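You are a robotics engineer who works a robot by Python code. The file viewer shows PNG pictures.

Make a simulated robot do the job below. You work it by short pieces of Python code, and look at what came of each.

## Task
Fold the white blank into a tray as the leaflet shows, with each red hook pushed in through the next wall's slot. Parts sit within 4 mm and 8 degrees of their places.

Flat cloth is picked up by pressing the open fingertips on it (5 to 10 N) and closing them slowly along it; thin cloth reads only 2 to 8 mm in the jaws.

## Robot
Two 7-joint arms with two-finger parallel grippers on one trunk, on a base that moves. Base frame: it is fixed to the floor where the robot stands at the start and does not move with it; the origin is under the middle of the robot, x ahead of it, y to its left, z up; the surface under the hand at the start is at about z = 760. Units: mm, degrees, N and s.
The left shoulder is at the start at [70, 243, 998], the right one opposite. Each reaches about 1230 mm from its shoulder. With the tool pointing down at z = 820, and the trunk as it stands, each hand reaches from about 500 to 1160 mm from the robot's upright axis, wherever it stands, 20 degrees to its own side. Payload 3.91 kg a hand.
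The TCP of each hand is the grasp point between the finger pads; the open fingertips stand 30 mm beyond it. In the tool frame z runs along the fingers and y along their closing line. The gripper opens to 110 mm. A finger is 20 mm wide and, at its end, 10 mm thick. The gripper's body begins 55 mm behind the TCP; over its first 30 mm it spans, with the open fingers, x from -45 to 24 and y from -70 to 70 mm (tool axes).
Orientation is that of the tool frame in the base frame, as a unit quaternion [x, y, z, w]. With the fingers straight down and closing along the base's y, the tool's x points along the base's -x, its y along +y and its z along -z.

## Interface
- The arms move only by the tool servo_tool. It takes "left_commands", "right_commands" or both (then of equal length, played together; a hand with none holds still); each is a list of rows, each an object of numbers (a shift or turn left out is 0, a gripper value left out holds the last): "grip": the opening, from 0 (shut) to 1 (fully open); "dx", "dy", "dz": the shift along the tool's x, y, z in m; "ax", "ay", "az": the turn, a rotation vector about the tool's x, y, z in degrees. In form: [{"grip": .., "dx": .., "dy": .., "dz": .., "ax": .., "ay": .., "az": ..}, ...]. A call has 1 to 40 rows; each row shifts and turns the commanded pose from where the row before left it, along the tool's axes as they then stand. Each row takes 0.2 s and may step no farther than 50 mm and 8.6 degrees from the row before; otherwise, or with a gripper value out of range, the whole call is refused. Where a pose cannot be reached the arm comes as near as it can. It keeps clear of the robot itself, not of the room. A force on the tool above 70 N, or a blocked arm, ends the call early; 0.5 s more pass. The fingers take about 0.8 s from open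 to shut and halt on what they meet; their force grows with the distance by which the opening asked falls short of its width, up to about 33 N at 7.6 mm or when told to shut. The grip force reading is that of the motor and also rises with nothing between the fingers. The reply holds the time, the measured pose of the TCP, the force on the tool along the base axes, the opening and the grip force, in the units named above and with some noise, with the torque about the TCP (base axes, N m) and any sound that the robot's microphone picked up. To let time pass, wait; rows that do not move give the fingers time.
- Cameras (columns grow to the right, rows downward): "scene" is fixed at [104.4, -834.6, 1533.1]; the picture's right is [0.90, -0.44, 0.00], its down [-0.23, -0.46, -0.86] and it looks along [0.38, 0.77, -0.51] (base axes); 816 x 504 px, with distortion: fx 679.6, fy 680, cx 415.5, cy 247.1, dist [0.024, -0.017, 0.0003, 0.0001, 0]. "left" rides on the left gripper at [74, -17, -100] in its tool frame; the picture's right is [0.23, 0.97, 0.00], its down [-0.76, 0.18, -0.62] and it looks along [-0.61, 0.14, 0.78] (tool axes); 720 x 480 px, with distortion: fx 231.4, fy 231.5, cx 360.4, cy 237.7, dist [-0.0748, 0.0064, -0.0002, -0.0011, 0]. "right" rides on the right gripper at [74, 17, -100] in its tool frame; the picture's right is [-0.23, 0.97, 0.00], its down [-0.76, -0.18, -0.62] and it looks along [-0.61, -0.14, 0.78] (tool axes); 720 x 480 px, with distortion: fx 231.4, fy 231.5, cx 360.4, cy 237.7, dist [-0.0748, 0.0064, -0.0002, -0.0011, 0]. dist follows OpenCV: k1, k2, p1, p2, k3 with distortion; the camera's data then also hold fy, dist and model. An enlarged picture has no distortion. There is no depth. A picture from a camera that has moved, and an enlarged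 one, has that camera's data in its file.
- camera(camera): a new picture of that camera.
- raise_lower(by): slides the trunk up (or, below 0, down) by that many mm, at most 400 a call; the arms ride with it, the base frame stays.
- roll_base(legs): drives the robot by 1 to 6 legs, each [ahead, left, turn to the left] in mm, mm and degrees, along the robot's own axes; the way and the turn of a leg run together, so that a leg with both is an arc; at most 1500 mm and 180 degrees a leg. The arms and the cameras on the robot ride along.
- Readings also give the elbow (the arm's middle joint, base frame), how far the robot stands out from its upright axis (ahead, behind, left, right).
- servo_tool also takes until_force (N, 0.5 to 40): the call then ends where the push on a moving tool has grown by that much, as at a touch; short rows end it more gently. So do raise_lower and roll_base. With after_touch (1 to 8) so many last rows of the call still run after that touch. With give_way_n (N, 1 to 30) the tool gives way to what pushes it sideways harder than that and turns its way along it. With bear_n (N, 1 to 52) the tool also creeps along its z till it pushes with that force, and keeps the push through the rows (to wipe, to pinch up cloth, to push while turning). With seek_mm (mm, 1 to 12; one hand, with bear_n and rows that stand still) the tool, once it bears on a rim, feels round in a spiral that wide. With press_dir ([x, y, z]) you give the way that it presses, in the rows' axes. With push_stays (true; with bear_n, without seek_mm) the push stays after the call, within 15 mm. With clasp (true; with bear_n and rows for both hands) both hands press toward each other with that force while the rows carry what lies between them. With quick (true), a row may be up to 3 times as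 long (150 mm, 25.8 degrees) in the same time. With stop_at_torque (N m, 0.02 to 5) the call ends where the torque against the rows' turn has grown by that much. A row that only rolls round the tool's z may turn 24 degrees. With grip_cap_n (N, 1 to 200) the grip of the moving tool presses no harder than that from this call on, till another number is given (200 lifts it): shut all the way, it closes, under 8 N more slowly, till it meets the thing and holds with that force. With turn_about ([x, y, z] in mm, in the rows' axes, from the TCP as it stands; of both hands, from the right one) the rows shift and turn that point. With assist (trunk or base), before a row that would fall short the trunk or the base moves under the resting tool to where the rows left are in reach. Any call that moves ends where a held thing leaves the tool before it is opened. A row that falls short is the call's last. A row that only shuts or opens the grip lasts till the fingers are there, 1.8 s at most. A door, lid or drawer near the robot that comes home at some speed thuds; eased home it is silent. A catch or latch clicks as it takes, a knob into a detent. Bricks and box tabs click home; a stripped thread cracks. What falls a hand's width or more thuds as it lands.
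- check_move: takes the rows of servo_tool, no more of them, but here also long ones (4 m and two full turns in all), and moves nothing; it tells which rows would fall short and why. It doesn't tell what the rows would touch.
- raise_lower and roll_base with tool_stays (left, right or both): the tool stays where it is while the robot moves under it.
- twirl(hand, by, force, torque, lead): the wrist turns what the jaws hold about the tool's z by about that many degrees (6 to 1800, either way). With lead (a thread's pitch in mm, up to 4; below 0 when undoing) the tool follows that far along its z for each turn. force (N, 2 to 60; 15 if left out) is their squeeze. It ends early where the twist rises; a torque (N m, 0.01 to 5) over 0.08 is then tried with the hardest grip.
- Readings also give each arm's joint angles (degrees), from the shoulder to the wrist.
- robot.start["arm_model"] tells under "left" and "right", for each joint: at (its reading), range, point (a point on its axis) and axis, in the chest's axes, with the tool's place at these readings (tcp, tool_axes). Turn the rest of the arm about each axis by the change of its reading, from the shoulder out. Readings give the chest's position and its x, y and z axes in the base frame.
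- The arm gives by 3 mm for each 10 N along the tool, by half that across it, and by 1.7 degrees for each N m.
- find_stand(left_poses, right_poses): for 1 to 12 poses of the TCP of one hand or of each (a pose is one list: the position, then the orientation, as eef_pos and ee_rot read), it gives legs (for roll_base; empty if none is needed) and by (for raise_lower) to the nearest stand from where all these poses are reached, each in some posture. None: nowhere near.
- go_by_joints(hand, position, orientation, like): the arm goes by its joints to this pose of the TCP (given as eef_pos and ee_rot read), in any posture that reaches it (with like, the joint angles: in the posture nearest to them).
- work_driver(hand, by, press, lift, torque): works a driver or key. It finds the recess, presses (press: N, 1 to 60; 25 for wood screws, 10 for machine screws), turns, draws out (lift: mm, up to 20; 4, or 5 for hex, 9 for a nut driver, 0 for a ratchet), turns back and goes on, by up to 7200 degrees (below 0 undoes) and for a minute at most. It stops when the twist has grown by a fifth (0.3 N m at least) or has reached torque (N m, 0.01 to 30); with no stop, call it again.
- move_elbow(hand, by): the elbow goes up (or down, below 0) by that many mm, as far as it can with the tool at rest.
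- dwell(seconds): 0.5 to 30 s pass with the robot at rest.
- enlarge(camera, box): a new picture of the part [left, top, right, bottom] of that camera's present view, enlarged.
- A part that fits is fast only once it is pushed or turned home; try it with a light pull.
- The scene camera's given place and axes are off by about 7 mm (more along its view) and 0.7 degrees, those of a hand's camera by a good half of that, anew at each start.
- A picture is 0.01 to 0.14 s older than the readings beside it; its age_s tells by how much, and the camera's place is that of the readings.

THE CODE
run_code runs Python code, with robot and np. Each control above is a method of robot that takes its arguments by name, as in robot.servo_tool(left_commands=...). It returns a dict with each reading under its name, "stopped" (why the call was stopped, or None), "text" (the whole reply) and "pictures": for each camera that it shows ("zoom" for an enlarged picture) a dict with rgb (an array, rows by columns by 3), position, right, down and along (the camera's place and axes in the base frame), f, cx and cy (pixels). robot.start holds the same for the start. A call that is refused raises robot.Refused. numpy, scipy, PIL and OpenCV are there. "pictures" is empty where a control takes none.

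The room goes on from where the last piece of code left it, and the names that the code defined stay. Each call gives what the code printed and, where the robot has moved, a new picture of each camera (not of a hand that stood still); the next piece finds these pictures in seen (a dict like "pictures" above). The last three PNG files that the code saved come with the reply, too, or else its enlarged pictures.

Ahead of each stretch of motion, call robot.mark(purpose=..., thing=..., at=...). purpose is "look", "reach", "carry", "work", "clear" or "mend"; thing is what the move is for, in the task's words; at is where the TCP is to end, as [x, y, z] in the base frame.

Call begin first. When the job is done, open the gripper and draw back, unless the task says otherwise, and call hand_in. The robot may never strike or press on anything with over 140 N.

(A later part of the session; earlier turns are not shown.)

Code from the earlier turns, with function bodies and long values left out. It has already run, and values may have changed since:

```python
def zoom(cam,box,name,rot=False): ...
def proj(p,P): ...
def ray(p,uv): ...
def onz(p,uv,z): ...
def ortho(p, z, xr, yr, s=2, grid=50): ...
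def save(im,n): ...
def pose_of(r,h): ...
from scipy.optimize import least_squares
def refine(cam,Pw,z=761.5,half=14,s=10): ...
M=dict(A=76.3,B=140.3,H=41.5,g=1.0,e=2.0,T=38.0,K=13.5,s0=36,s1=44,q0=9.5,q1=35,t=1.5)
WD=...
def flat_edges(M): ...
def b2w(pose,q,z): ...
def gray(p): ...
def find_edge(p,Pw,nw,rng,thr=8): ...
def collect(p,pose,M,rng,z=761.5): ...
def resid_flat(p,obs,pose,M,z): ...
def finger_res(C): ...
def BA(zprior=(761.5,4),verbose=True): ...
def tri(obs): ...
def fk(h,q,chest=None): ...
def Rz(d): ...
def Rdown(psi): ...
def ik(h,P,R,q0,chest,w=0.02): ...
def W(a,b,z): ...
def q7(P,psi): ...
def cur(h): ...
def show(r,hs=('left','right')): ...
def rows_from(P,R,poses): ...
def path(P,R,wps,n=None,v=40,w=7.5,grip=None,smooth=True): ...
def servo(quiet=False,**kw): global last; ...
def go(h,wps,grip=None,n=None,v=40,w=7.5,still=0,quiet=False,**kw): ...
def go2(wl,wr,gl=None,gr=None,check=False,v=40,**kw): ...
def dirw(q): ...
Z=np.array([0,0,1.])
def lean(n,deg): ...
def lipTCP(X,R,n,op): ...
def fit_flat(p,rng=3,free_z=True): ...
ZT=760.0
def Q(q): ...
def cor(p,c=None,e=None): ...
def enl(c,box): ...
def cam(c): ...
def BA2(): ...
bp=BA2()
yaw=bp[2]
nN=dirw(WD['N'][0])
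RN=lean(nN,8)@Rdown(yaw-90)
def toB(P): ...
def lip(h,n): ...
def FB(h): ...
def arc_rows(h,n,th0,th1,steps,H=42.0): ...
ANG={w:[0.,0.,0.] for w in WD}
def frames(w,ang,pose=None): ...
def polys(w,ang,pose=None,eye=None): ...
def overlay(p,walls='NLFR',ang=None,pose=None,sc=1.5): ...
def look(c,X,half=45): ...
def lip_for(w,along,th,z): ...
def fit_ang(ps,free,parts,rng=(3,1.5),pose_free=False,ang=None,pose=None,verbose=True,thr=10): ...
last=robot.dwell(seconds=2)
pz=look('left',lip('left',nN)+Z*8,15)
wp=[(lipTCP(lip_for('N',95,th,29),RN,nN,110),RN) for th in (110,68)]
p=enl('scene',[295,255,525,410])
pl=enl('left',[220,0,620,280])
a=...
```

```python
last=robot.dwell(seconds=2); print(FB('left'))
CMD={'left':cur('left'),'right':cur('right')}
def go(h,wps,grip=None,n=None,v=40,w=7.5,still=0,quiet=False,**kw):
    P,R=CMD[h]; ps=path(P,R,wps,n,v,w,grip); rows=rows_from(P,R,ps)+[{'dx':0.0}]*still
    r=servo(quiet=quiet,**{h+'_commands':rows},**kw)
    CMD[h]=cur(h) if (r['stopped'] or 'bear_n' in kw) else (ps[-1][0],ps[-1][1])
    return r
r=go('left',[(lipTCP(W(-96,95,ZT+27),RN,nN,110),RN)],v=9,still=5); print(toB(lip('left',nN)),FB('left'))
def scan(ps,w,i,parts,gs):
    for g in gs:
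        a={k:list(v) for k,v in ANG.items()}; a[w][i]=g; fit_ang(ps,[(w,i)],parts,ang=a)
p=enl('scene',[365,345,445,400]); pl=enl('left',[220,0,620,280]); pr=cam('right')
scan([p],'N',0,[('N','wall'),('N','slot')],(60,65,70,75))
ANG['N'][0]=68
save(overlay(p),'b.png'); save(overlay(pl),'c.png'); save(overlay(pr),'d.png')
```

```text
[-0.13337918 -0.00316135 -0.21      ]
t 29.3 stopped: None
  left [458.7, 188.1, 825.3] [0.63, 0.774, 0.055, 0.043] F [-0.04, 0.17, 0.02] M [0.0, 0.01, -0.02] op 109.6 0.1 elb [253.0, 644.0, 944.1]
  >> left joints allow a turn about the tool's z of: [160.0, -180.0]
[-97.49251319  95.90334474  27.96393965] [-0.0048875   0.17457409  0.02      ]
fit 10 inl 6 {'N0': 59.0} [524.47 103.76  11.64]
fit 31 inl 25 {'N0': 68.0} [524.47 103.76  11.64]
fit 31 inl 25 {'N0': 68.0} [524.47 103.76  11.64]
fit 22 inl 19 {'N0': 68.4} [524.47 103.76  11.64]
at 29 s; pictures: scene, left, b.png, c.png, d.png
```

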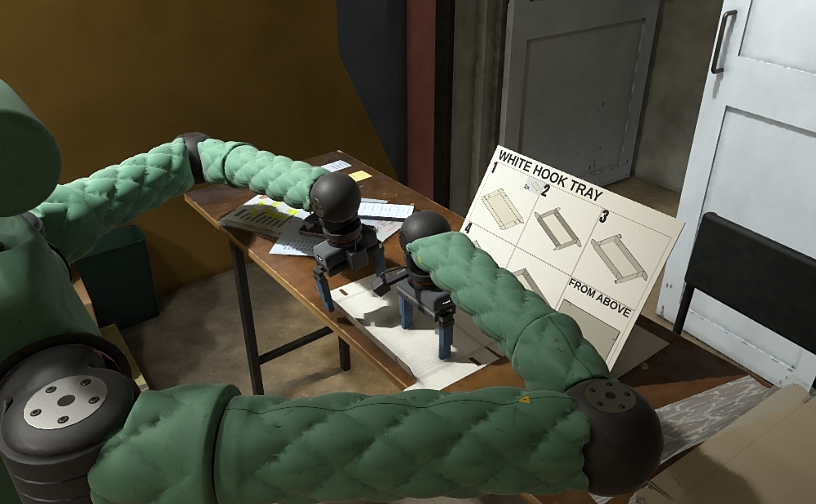

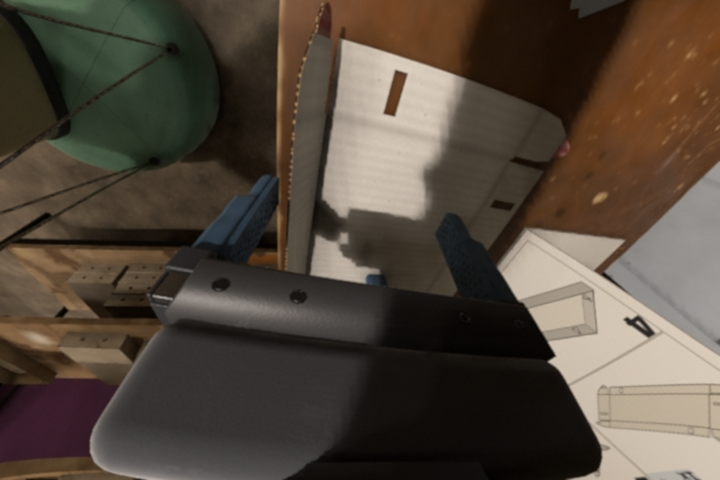

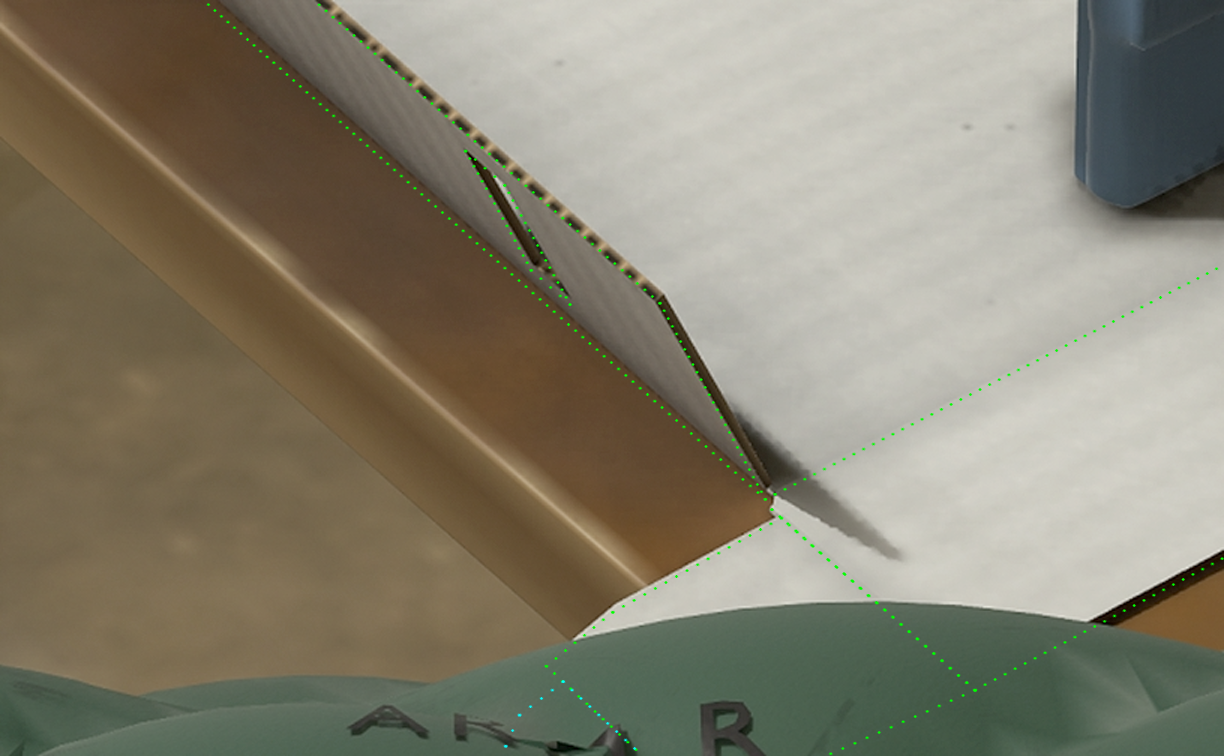

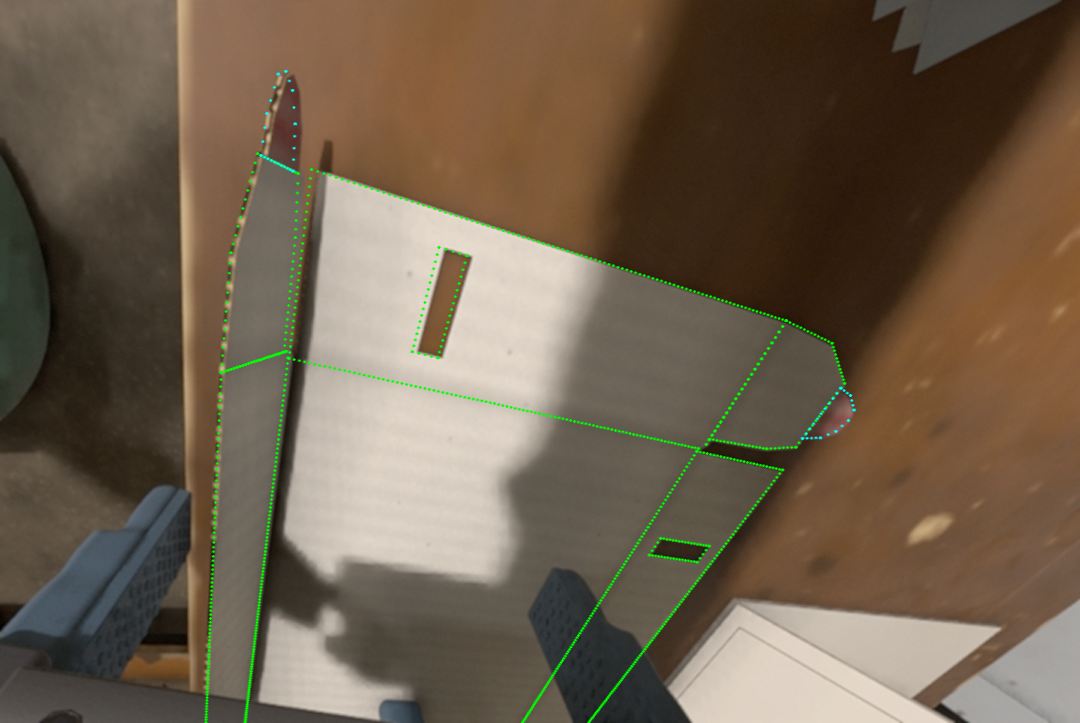

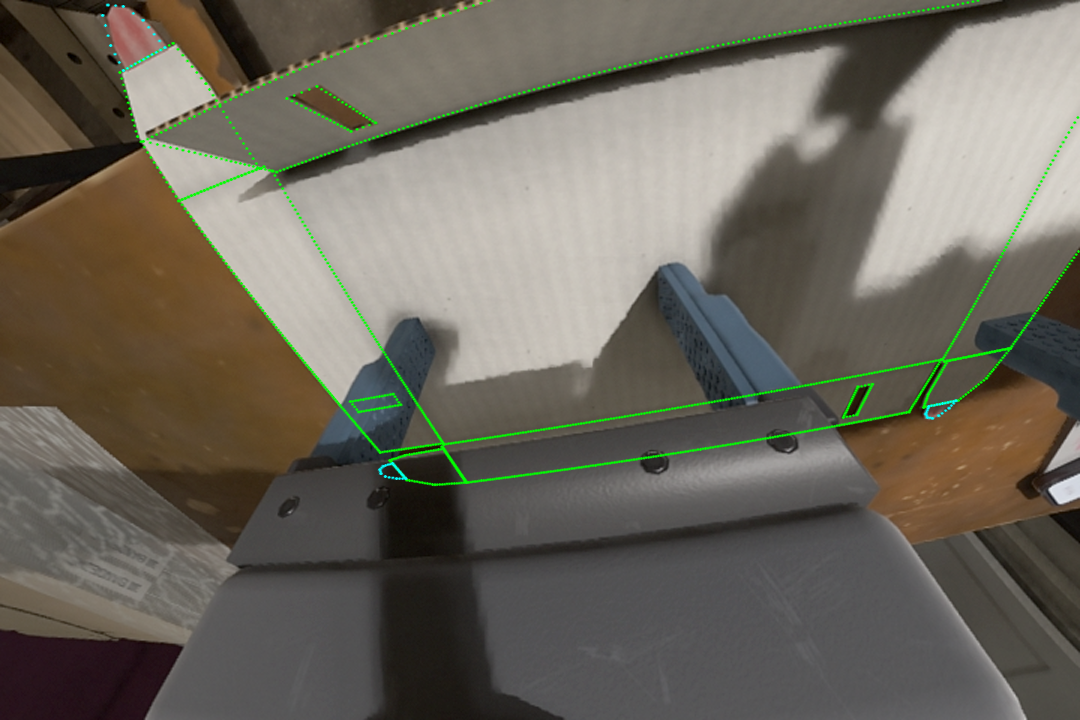

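```python
ANG['N'][0]=68
nL=dirw(WD['L'][0]); RL=lean(nL,12)@Rdown(yaw)
T=lipTCP(W(-61-58,189,ZT+62),RL,nL,70)
robot.mark(purpose='reach',thing='left wall of the blank',at=list(T-Z*68))
P,R=CMD['left']
r=go('left',[(P+Z*30,R),(T,RL)],v=30)
P,R=cur('right'); CMD['right']=(P,R)
robot.mark(purpose='work',thing='white blank',at=list(P+dirw([-58,0])))
r=go('right',[(P+dirw([-58,0]),R)],v=8,bear_n=12,push_stays=True)
print(toB(cur('right')[0]))
bp_old=bp.copy(); bp=np.r_[W(-58,0,0)[:2],bp[2]]
p=enl('scene',[270,255,510,420]); pl=cam('left'); pr=cam('right')
save(overlay(p),'b.png'); save(overlay(pl),'c.png'); save(overlay(pr),'d.png')
```

```text
t 33.4 stopped: None
  left [375.1, 237.1, 859.5] [-0.102, 0.99, -0.101, 0.011] F [0.8, 0.9, -0.1] M [0.0, 0.02, -0.01] op 109.6 0.1 elb [150.7, 714.9, 938.9]
  >> left joints allow a turn about the tool's z of: [250.0, -90.0]
t 35.6 stopped: None
  right [482.3, 29.8, 791.1] [-0.105, 0.994, 0.0, 0.003] F [3.7, -0.8, 11.6] M [-0.03, -0.08, 0.0] op 99.7 0.1 elb [484.7, -473.1, 1002.5]
  >> right joints allow a turn about the tool's z of: [270.0, -70.0]
[-56.21744596 -63.92998139  31.1       ]
at 36 s; pictures: scene, right, left, b.png, c.png, d.png
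```

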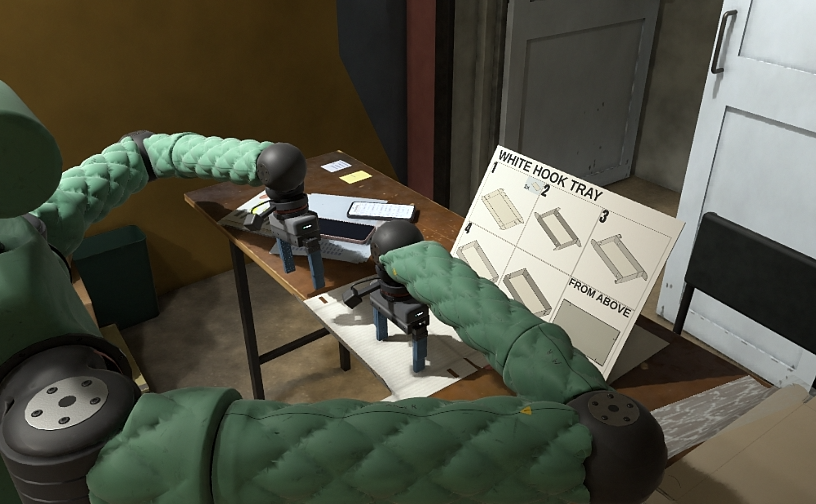

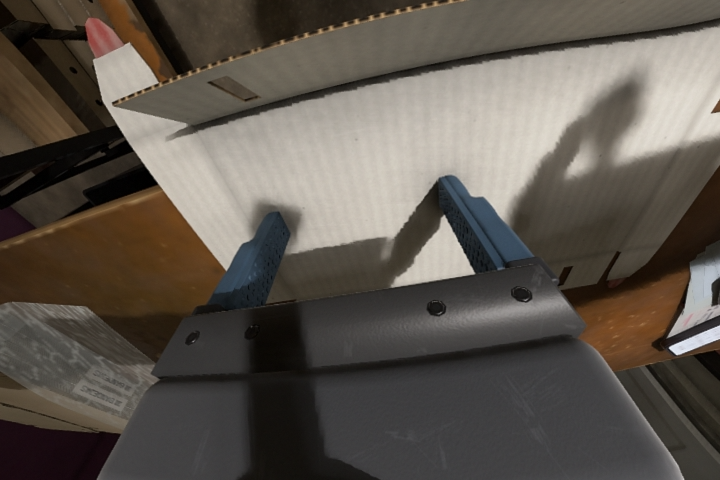

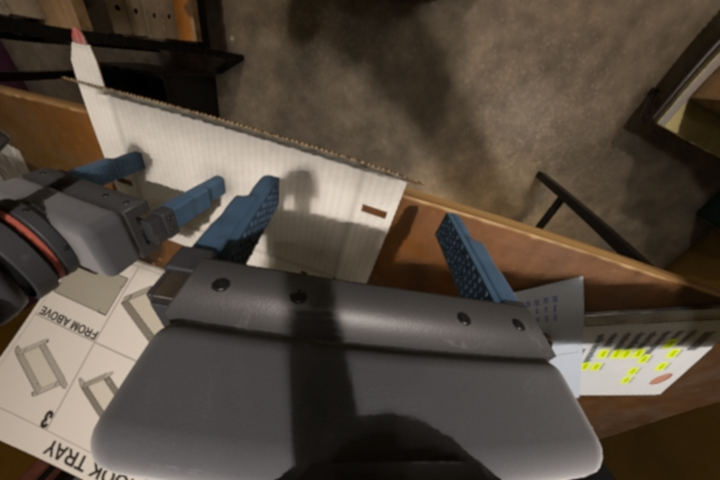

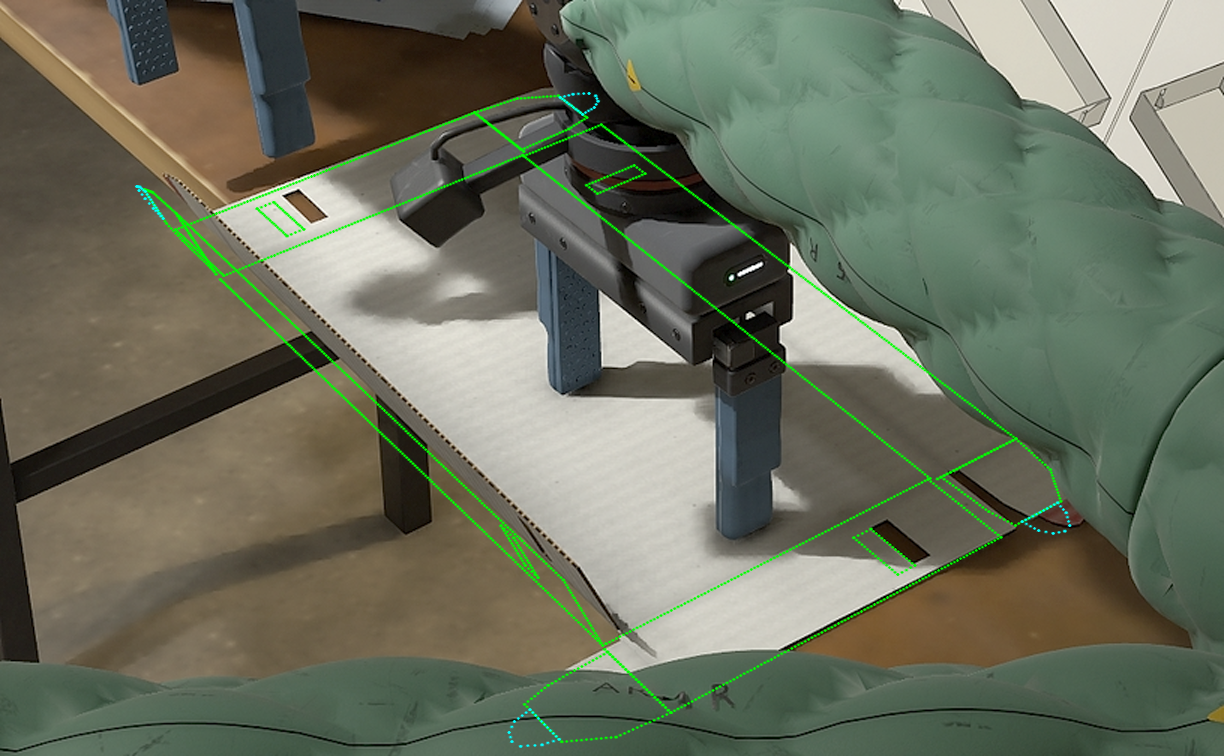

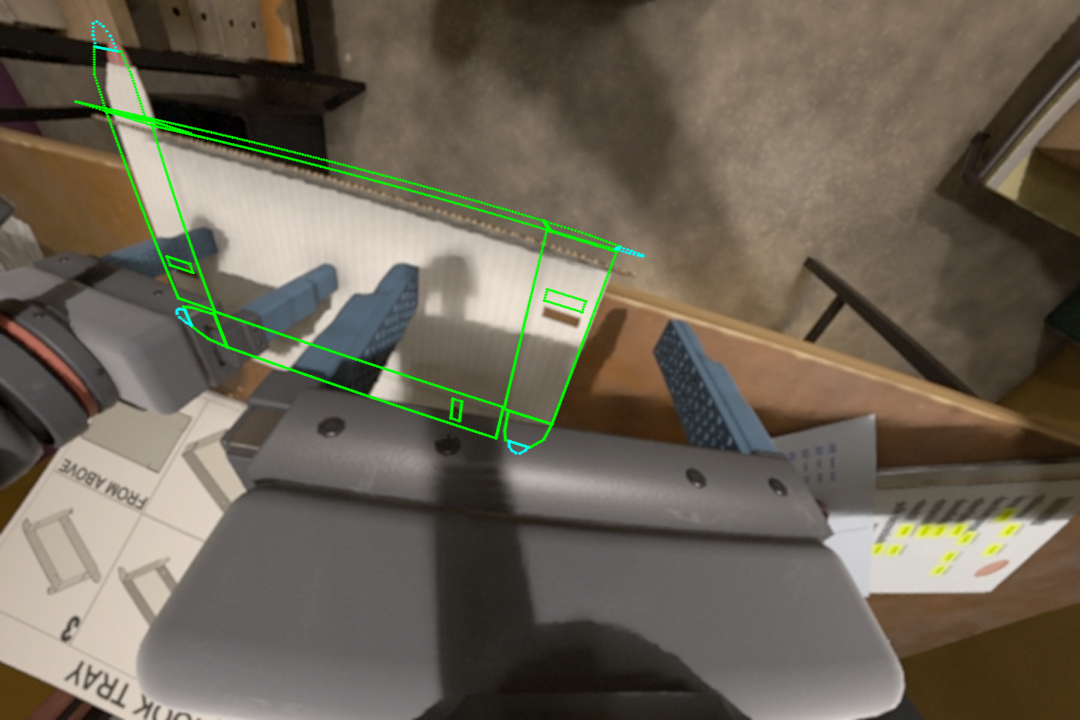

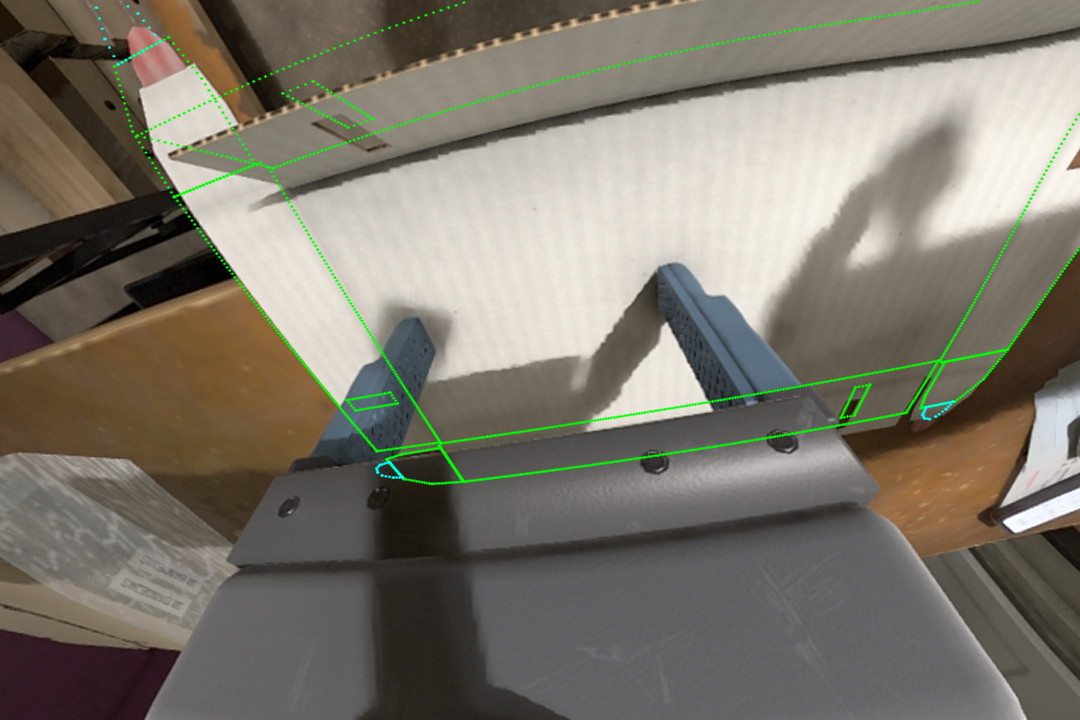

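```python
bp=np.r_[W(14,0,0)[:2],bp[2]]
ALLP=[(w,k) for w in 'NLFR' for k in('wall','slot','tab')]
for pp in (p,pl,pr): fit_ang([pp],[('N',0)],ALLP,rng=(4,2,1.2),pose_free=True,thr=20)
ANG,bp=fit_ang([p,pl,pr],[('N',0)],ALLP,rng=(4,2,1.5),pose_free=True,thr=20); yaw=bp[2]
r=servo(right_commands=[{'dx':0.0}]*2,bear_n=30,push_stays=True)
nL=dirw(WD['L'][0]); RL=lean(nL,2)@Rdown(yaw)
T=lipTCP(W(-10,186,ZT),RL,nL,109.6)
robot.mark(purpose='reach',thing='left wall of the blank',at=list(T))
r=go('left',[(T+Z*30,RL),(T+Z*4,RL)],v=25); print(toB(lip('left',nL)))
r=go('left',[(T-Z*4,RL)],n=6,until_force=3); print(toB(lip('left',nL)),FB('left'))
pz=look('left',lip('left',nL),25); save(overlay(pz),'a.png')
```

```text
fit 106 inl 87 {'N0': 59.3} [483.73  96.88  10.86]
fit 64 inl 36 {'N0': 68.4} [479.33  95.33  11.24]
fit 108 inl 98 {'N0': 86.7} [477.68  94.59  10.29]
fit 291 inl 161 {'N0': 69.7} [477.92  95.15  10.74]
t 36.2 stopped: None
  right [482.2, 29.8, 790.8] [-0.104, 0.995, 0.0, 0.004] F [4.13, 0.91, 22.53] M [-0.07, -0.02, -0.01] op 99.7 0.0 elb [483.9, -474.9, 1000.9]
  >> right joints allow a turn about the tool's z of: [270.0, -70.0]
t 37.8 stopped: None
  left [442.0, 224.3, 796.5] [-0.094, 0.995, -0.016, 0.002] F [-0.1, 0.7, -0.5] M [0.0, 0.01, -0.01] op 109.6 0.1 elb [213.4, 672.2, 923.8]
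  >> left joints allow a turn about the tool's z of: [250.0, -90.0]
[-11.23542325 187.38793909   4.74862374]
t 39.4 stopped: stopped in row 5 (left hand): the force on the tool changed by as much as was asked; the commanded pose now lies on the row's line, as far along as the tool got
  left [442.3, 224.6, 791.7] [-0.094, 0.995, -0.016, 0.003] F [0.1, 0.4, 1.0] M [0.04, -0.03, -0.01] op 109.6 0.2 elb [216.8, 673.4, 924.8]
  >> left joints allow a turn about the tool's z of: [250.0, -90.0]
  >> stopped in row 5 (left hand): the force on the tool changed by as much as was asked; the commanded pose now lies on the row's line, as far along as the tool got
[-1.08232316e+01  1.87620848e+02 -6.13786449e-02] [0.17280204 0.37435205 1.        ]
at 39 s; pictures: scene, left, a.png
```

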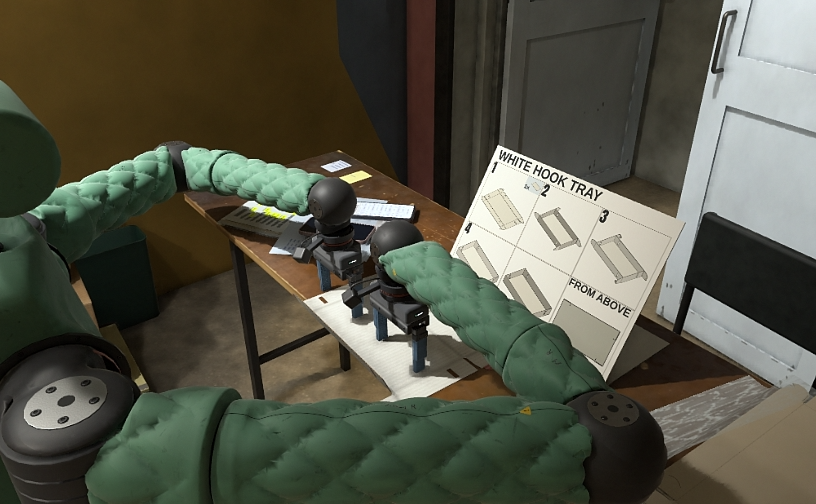

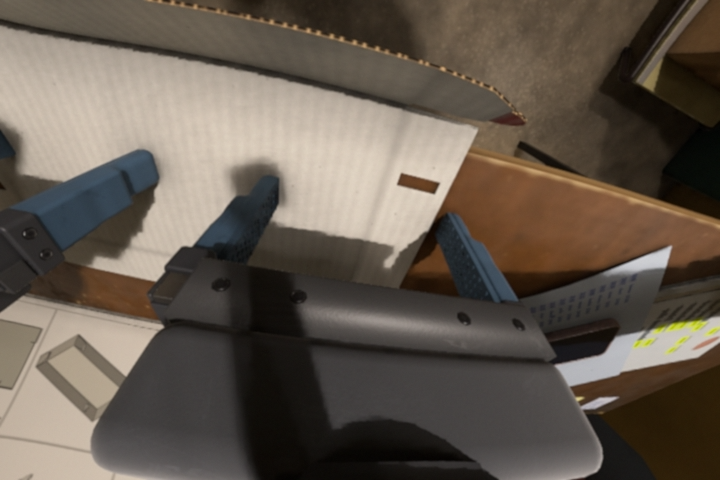

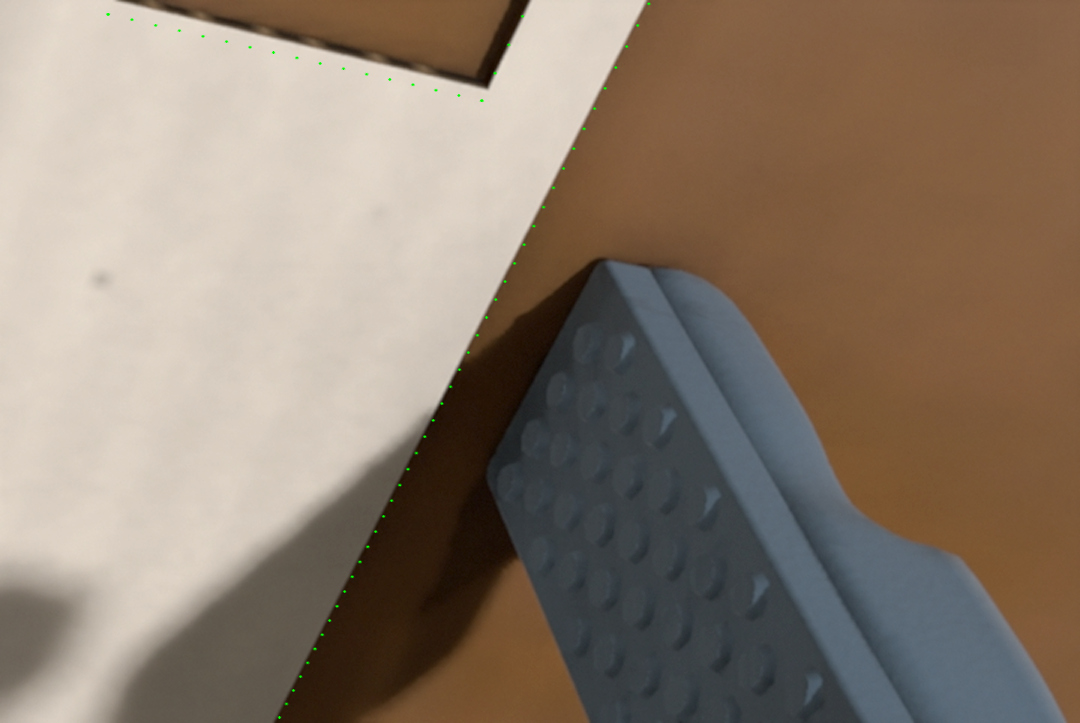

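```python
P,R=CMD['left']
robot.mark(purpose='work',thing='left wall of the blank',at=list(P-nL*45+Z*25))
r=go('left',[(P-nL*7.5-Z*0.6,R)],n=3,still=2); print(toB(lip('left',nL)),FB('left'),FB('right'))
pz=look('left',lip('left',nL),25); save(overlay(pz),'a.png')
```

```text
t 40.4 stopped: None
  left [444.1, 218.0, 792.2] [-0.095, 0.995, -0.011, 0.003] F [-1.93, 5.44, 2.31] M [0.28, 0.07, 0.0] op 109.6 0.1 elb [222.8, 667.9, 919.0]
  >> left joints allow a turn about the tool's z of: [250.0, -90.0]
[-10.36568491 181.11466419   0.97598831] [-0.88224033  5.7043976   2.31      ] [ 2.60864911 -0.41346076 29.1       ]
at 40 s; pictures: scene, left, a.png
```

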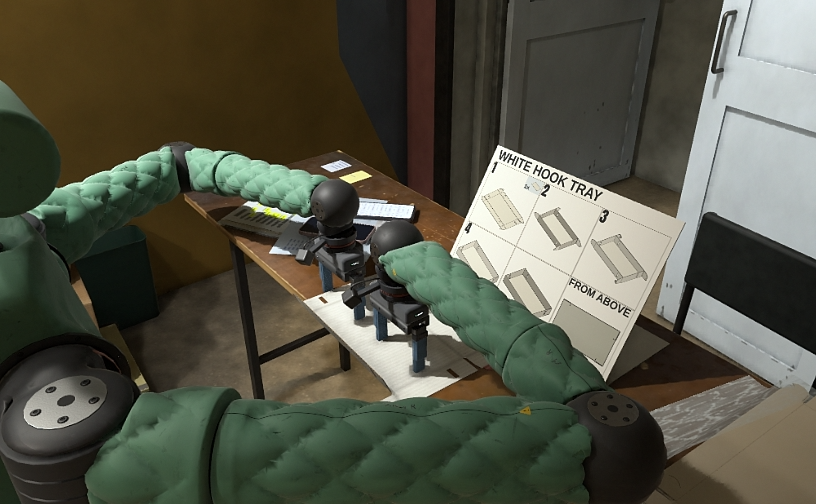

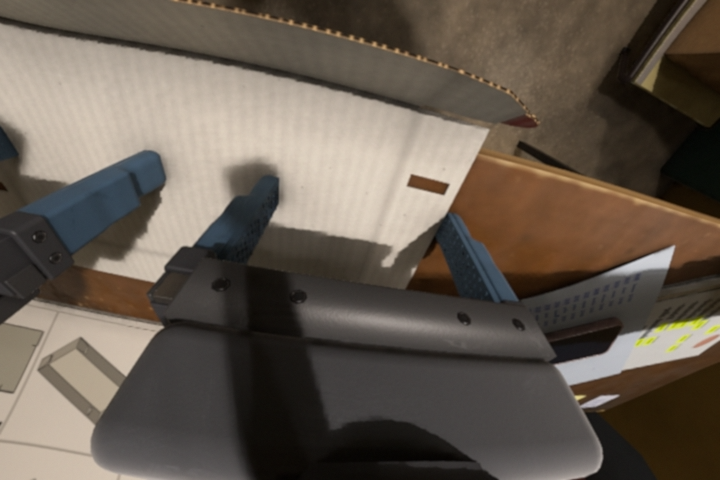

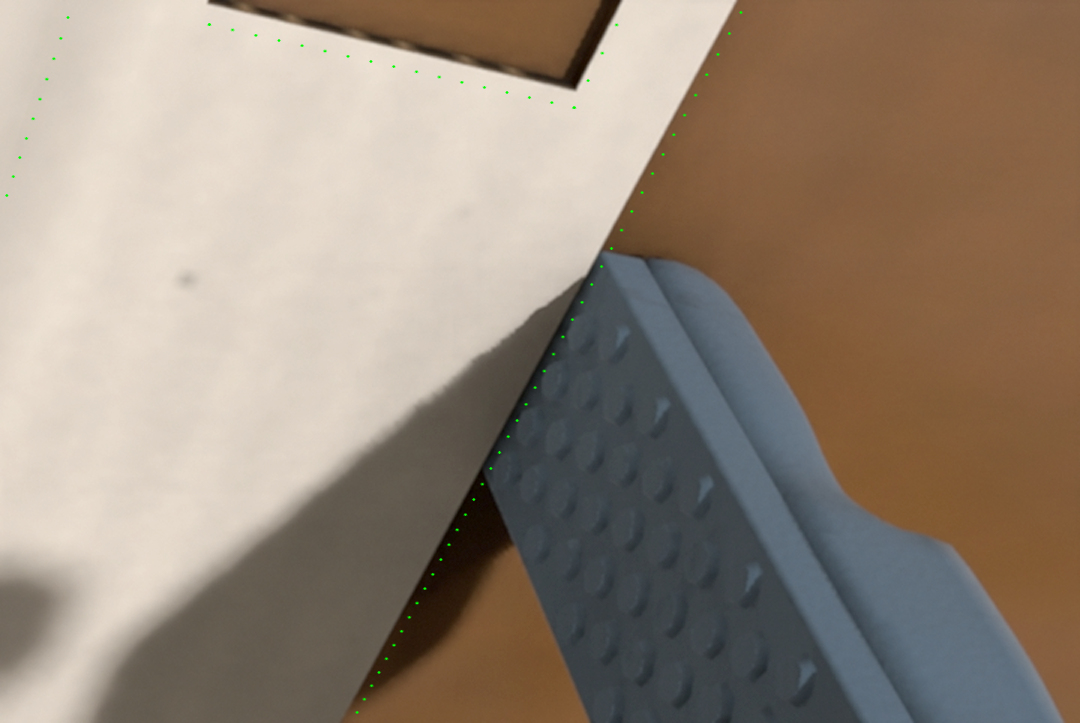

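```python
P,R=cur('left')
r=servo(left_commands=arc_rows('left',nL,0,40,6),bear_n=6,press_dir=[float(v) for v in R.T@(-nL)]); CMD['left']=cur('left')
print(toB(lip('left',nL)),FB('left'),FB('right'))
ANG['L'][0]=38
pz=look('left',lip('left',nL),35); save(overlay(pz),'a.png')
```

```text
t 42.0 stopped: None
  left [446.8, 206.6, 818.3] [-0.094, 0.995, -0.015, 0.004] F [0.4, -0.2, 0.0] M [0.03, 0.02, -0.01] op 109.6 0.0 elb [233.4, 661.6, 929.1]
  >> left joints allow a turn about the tool's z of: [250.0, -90.0]
[ -9.69000117 169.15479509  26.63597611] [ 0.35571345 -0.2710497   0.        ] [ 3.5590289   1.05513662 28.7       ]
at 42 s; pictures: scene, left, a.png
```

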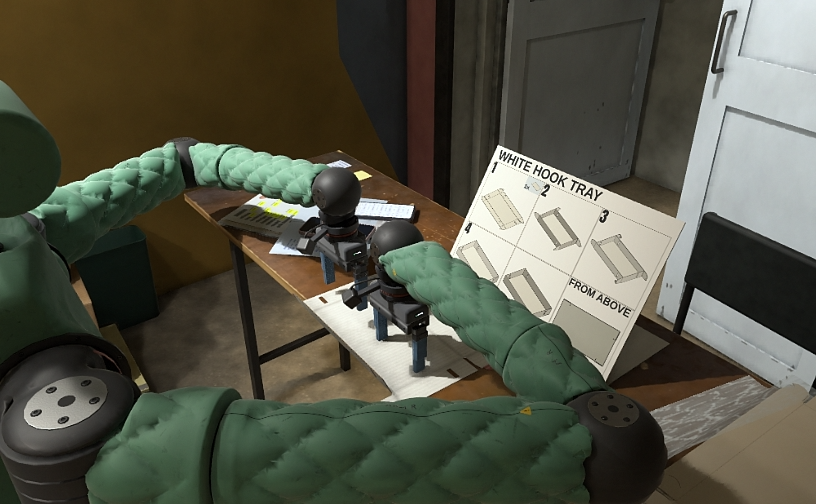

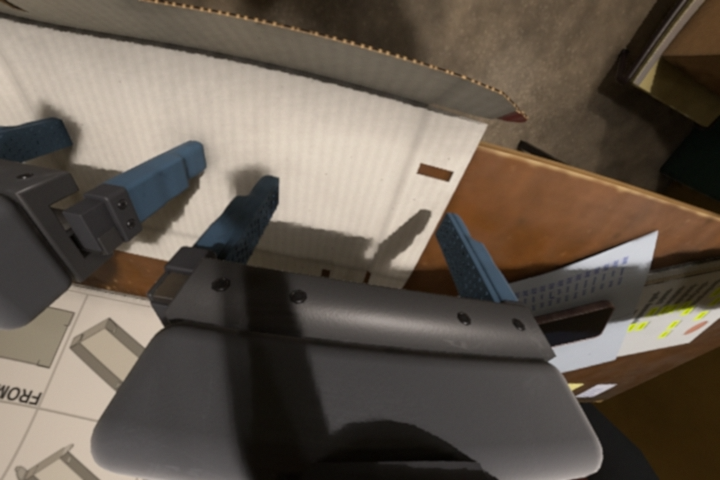

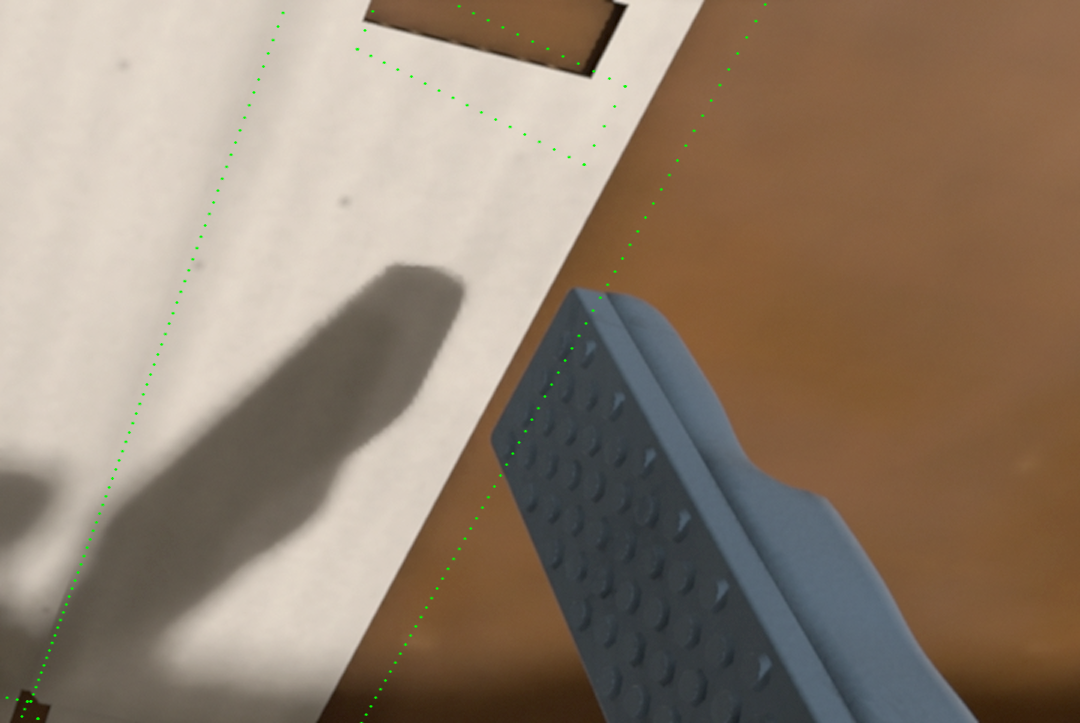

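```python
ANG['L'][0]=0
T=lipTCP(W(-10,184,ZT),RL,nL,109.6)
robot.mark(purpose='mend',thing='left wall of the blank',at=list(T))
r=go('left',[(T+Z*3.5,RL)],v=15); print(toB(lip('left',nL)))
r=go('left',[(T-Z*2,RL)],n=2,still=2); print(toB(lip('left',nL)),FB('left'))
e=toB(lip('left',nL))[1]-181.3
if e>0.3:
    P,R=CMD['left']
    r=go('left',[(P-nL*(e+2.0)-Z*0.5,R)],n=2,still=2); print(toB(lip('left',nL)),FB('left'),FB('right'))
pz=look('left',lip('left',nL),25); save(overlay(pz),'a.png')
```

```text
t 43.2 stopped: None
  left [441.6, 222.6, 797.0] [-0.094, 0.995, -0.02, 0.001] F [0.4, 0.2, 0.8] M [-0.01, 0.0, 0.0] op 109.6 0.1 elb [215.7, 672.9, 919.4]
  >> left joints allow a turn about the tool's z of: [250.0, -90.0]
[-12.030173   185.54360981   4.83111696]
t 44.1 stopped: None
  left [443.5, 220.8, 791.2] [-0.093, 0.995, -0.017, 0.001] F [1.25, -2.84, 5.36] M [0.23, -0.01, -0.06] op 109.7 0.0 elb [216.5, 669.7, 917.7]
  >> left joints allow a turn about the tool's z of: [250.0, -90.0]
[-10.37320264 183.66217335  -0.65029451] [ 0.69875968 -3.02321599  5.36      ]
t 45.0 stopped: None
  left [443.7, 219.1, 792.4] [-0.095, 0.995, -0.012, 0.001] F [-0.47, 4.67, 5.33] M [0.5, 0.09, 0.04] op 109.8 0.2 elb [221.1, 667.5, 919.3]
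  >> left joints allow a turn about the tool's z of: [250.0, -90.0]
[-10.68158053 182.31915881   1.08619939] [0.40865834 4.67576714 5.33      ] [ 2.0167624  -0.85080515 28.62      ]
at 45 s; pictures: scene, left, a.png
```

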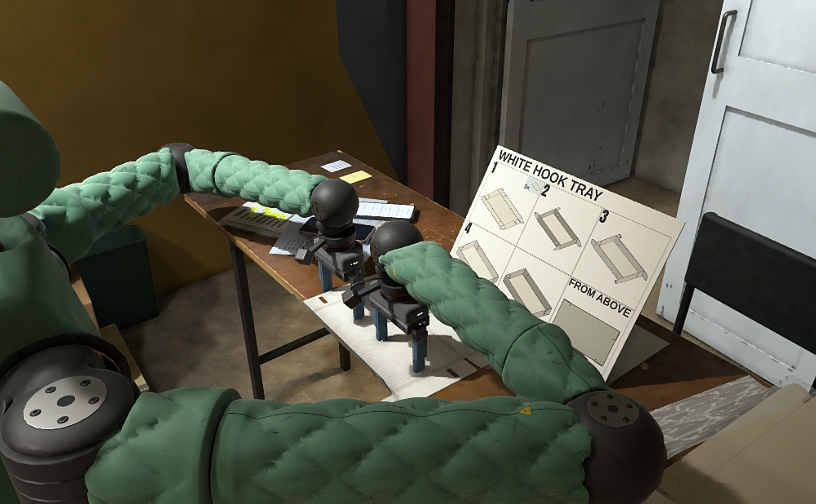

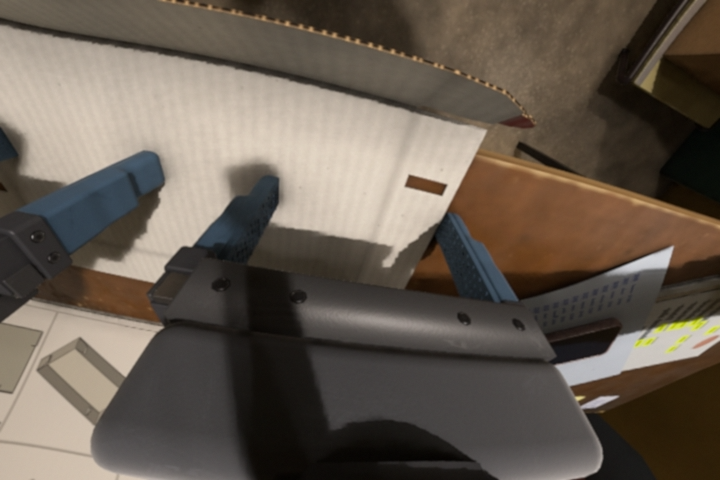

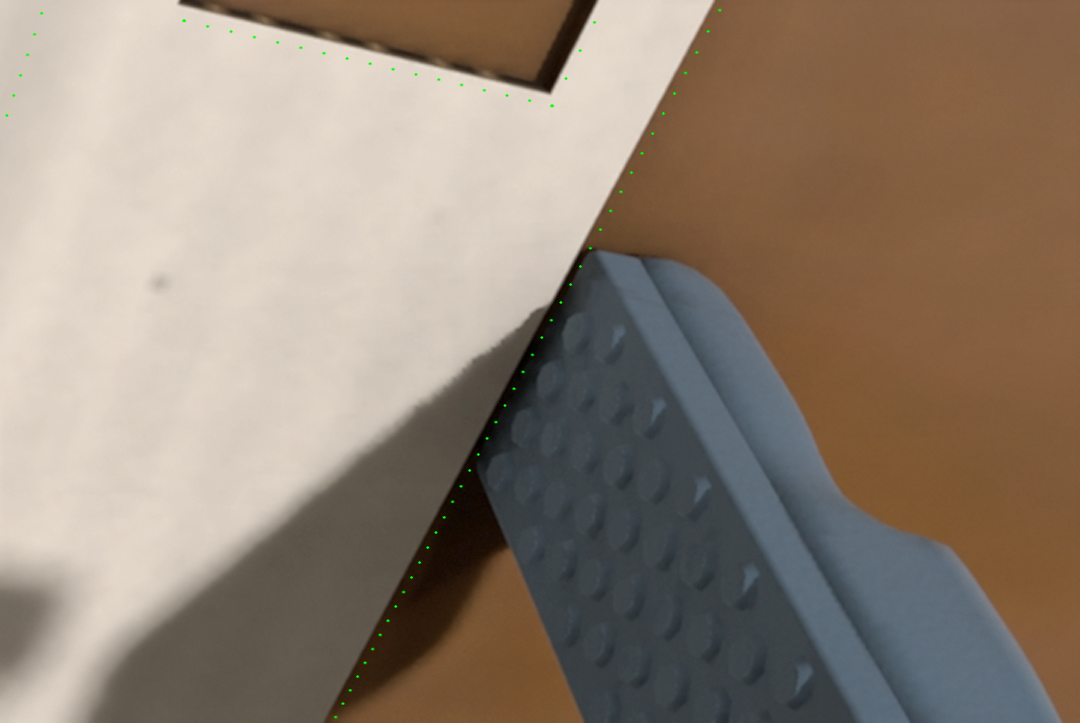

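```python
P,R=CMD['left']
robot.mark(purpose='work',thing='left wall of the blank',at=list(P-nL*45+Z*25))
r=go('left',[(P-nL*2.5+Z*0.5,R)],n=1,still=2); print(toB(lip('left',nL)),FB('left'),FB('right'))
pz=look('left',lip('left',nL),25); save(overlay(pz),'a.png')
def arc_wps(h,n,th0,th1,steps,H=42.0,extra=0):
    P,R=CMD[h]; t0=np.radians(th0)
    return [(P+n*(H*(np.cos(th)-np.cos(t0))-extra*min(1,(i+1)/2))+Z*H*(np.sin(th)-np.sin(t0)),R) for i,th in enumerate(np.radians(np.linspace(th0,th1,steps+1)[1:]))]
if FB('left')[1]>6:
    r=go('left',arc_wps('left',nL,0,42,8,extra=0.7),n=7); print(toB(lip('left',nL)),FB('left'),FB('right'))
    ANG['L'][0]=42
    pz=look('left',lip('left',nL),35); save(overlay(pz),'b.png')
```

```text
t 45.7 stopped: None
  left [443.5, 218.4, 791.6] [-0.095, 0.995, -0.011, 0.0] F [-1.6, 9.86, 3.08] M [0.51, 0.06, -0.06] op 109.8 0.1 elb [222.8, 667.3, 917.2]
  >> left joints allow a turn about the tool's z of: [250.0, -90.0]
[-11.06385436 181.73673423   0.40450794] [0.26580281 9.98543684 3.08      ] [ 1.69162936 -2.08177571 29.13      ]
t 47.4 stopped: None
  left [447.0, 204.4, 818.3] [-0.094, 0.995, -0.016, -0.001] F [-0.6, 2.3, 2.5] M [0.16, 0.0, 0.0] op 109.8 0.0 elb [238.9, 655.4, 926.7]
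  >> left joints allow a turn about the tool's z of: [250.0, -90.0]
[-10.21669589 167.022429    26.57620481] [-0.1607983   2.37152776  2.5       ] [ 0.7487041  -0.34560407 29.7       ]
at 47 s; pictures: scene, left, a.png, b.png
```

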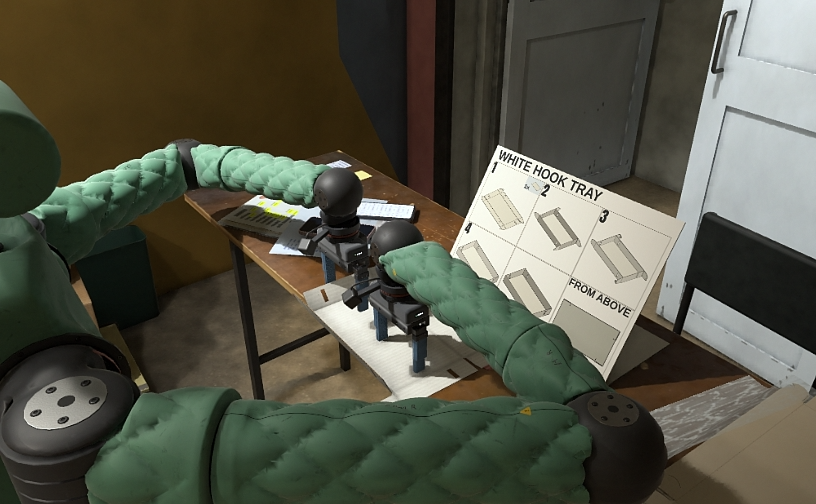

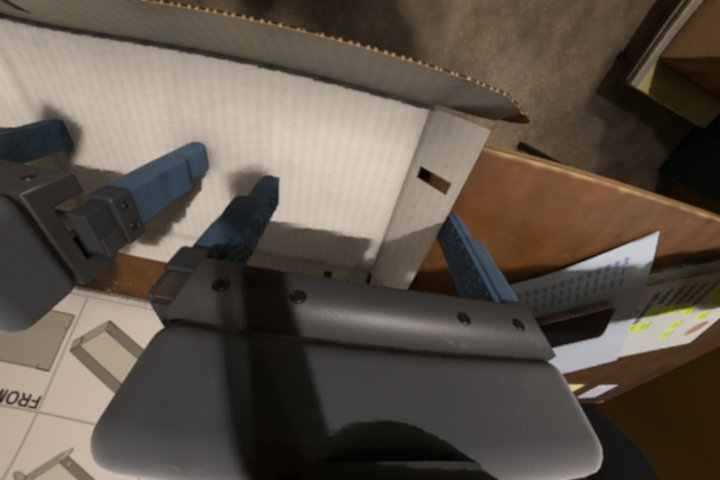

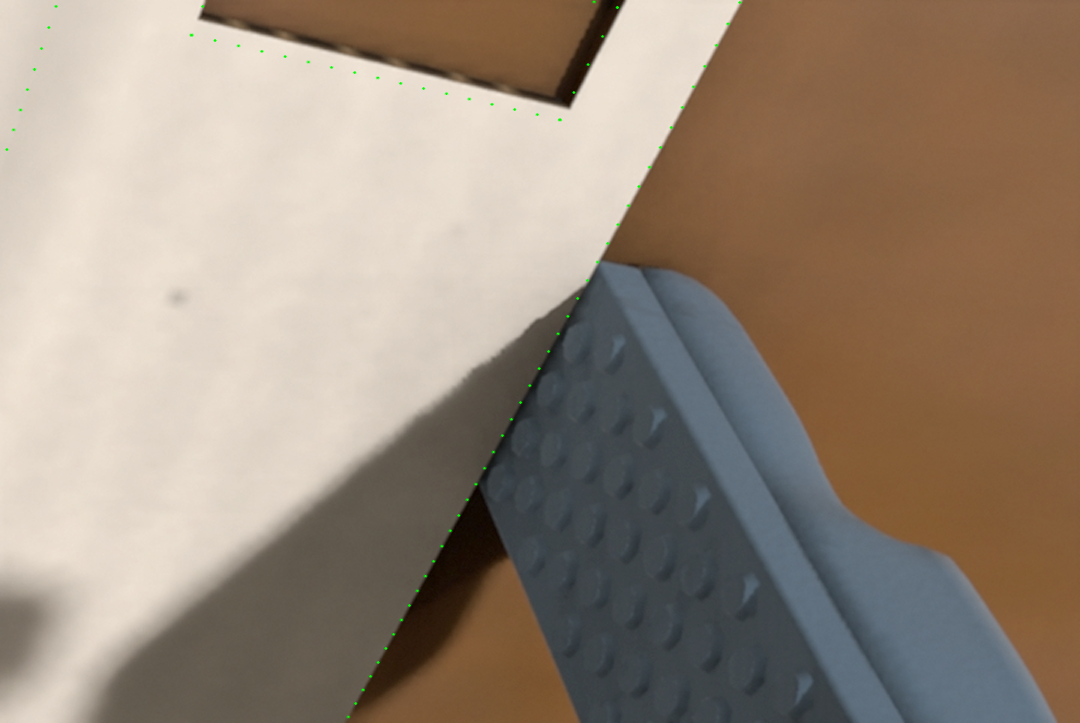

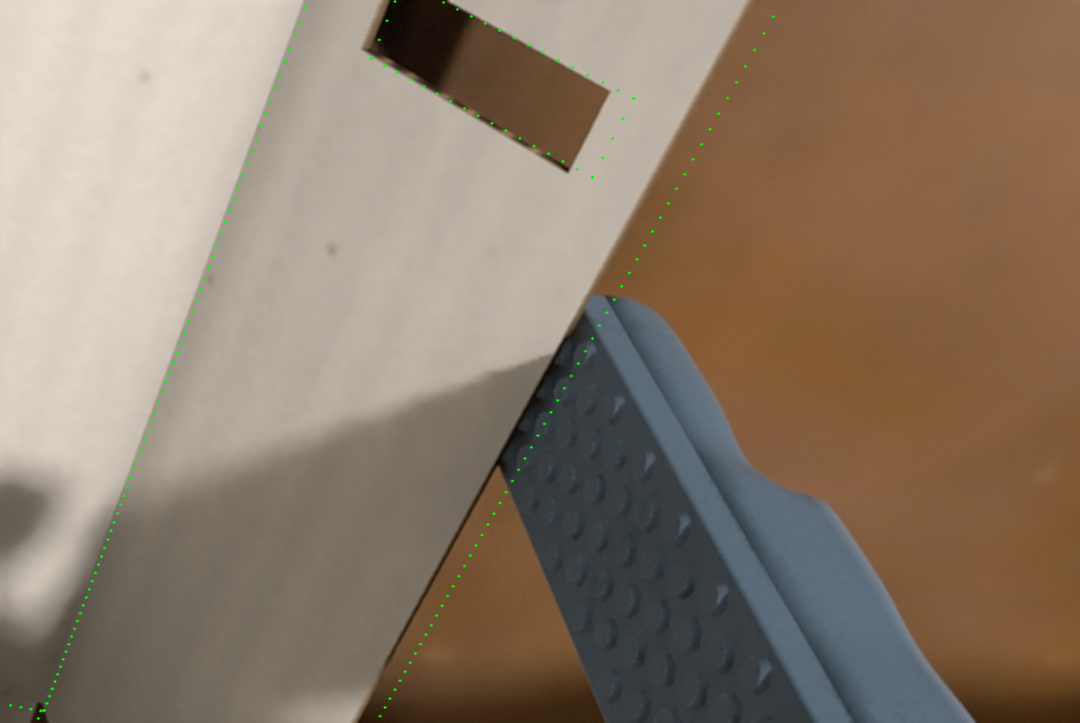

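```python
def play(h,poses,still=0,quiet=False,**kw):
    P,R=CMD[h]; rows=rows_from(P,R,poses)+[{'dx':0.0}]*still
    r=servo(quiet=quiet,**{h+'_commands':rows},**kw)
    CMD[h]=cur(h) if r['stopped'] else (np.array(poses[-1][0]),poses[-1][1])
    return r
def wpt(w,along,out,z):
    n,s=WD[w]; D=M['A'] if w in 'FN' else M['B']; q=n*(D+out)+s*along
    return W(q[0],q[1],ZT+z)
pl=cam('left'); pr=cam('right'); ANG['N'][0]=68; ANG['L'][0]=50
fit_ang([pl],[('L',0)],ALLP,rng=(3,1.5),pose_free=True,thr=20); fit_ang([pr],[],ALLP,rng=(3,1.5),pose_free=True,thr=20)
seq=[(wpt('L',-10,21,31.5),110),(wpt('L',-10,15,33),110),(wpt('L',-10,6,32),92),(wpt('L',-10,-3,30),74),(wpt('L',-10,-10,28),70),(wpt('L',-10,-15,25.5),70),(lip_for('L',-10,127,24.5),70)]
r=play('left',[(lipTCP(X,RL,nL,o),RL,o) for X,o in seq],still=2); print(toB(lip('left',nL)),FB('left'))
ANG['L'][0]=125
p=enl('scene',[280,255,400,335]); pl=enl('left',[280,60,580,290]); a,_=fit_ang([pl],[('L',0)],[('L','wall'),('L','slot')]); save(overlay(pl,ang=a),'a.png'); save(overlay(p,ang=a),'b.png')
```

```text
fit 58 inl 40 {'L0': 50.1} [476.5   94.06  10.62]
fit 91 inl 71 {} [476.85  94.27  10.5 ]
t 49.3 stopped: None
  left [452.9, 181.4, 816.2] [-0.095, 0.995, -0.015, -0.002] F [0.06, 2.47, 1.16] M [0.09, 0.01, 0.0] op 70.2 1.3 elb [255.9, 641.1, 925.1]
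  >> left joints allow a turn about the tool's z of: [250.0, -90.0]
[ -8.81143706 123.60315365  25.17860658] [0.51932187 2.41553406 1.16      ]
fit 43 inl 29 {'L0': 126.0} [477.92  95.15  10.74]
at 49 s; pictures: scene, left, a.png, b.png
```

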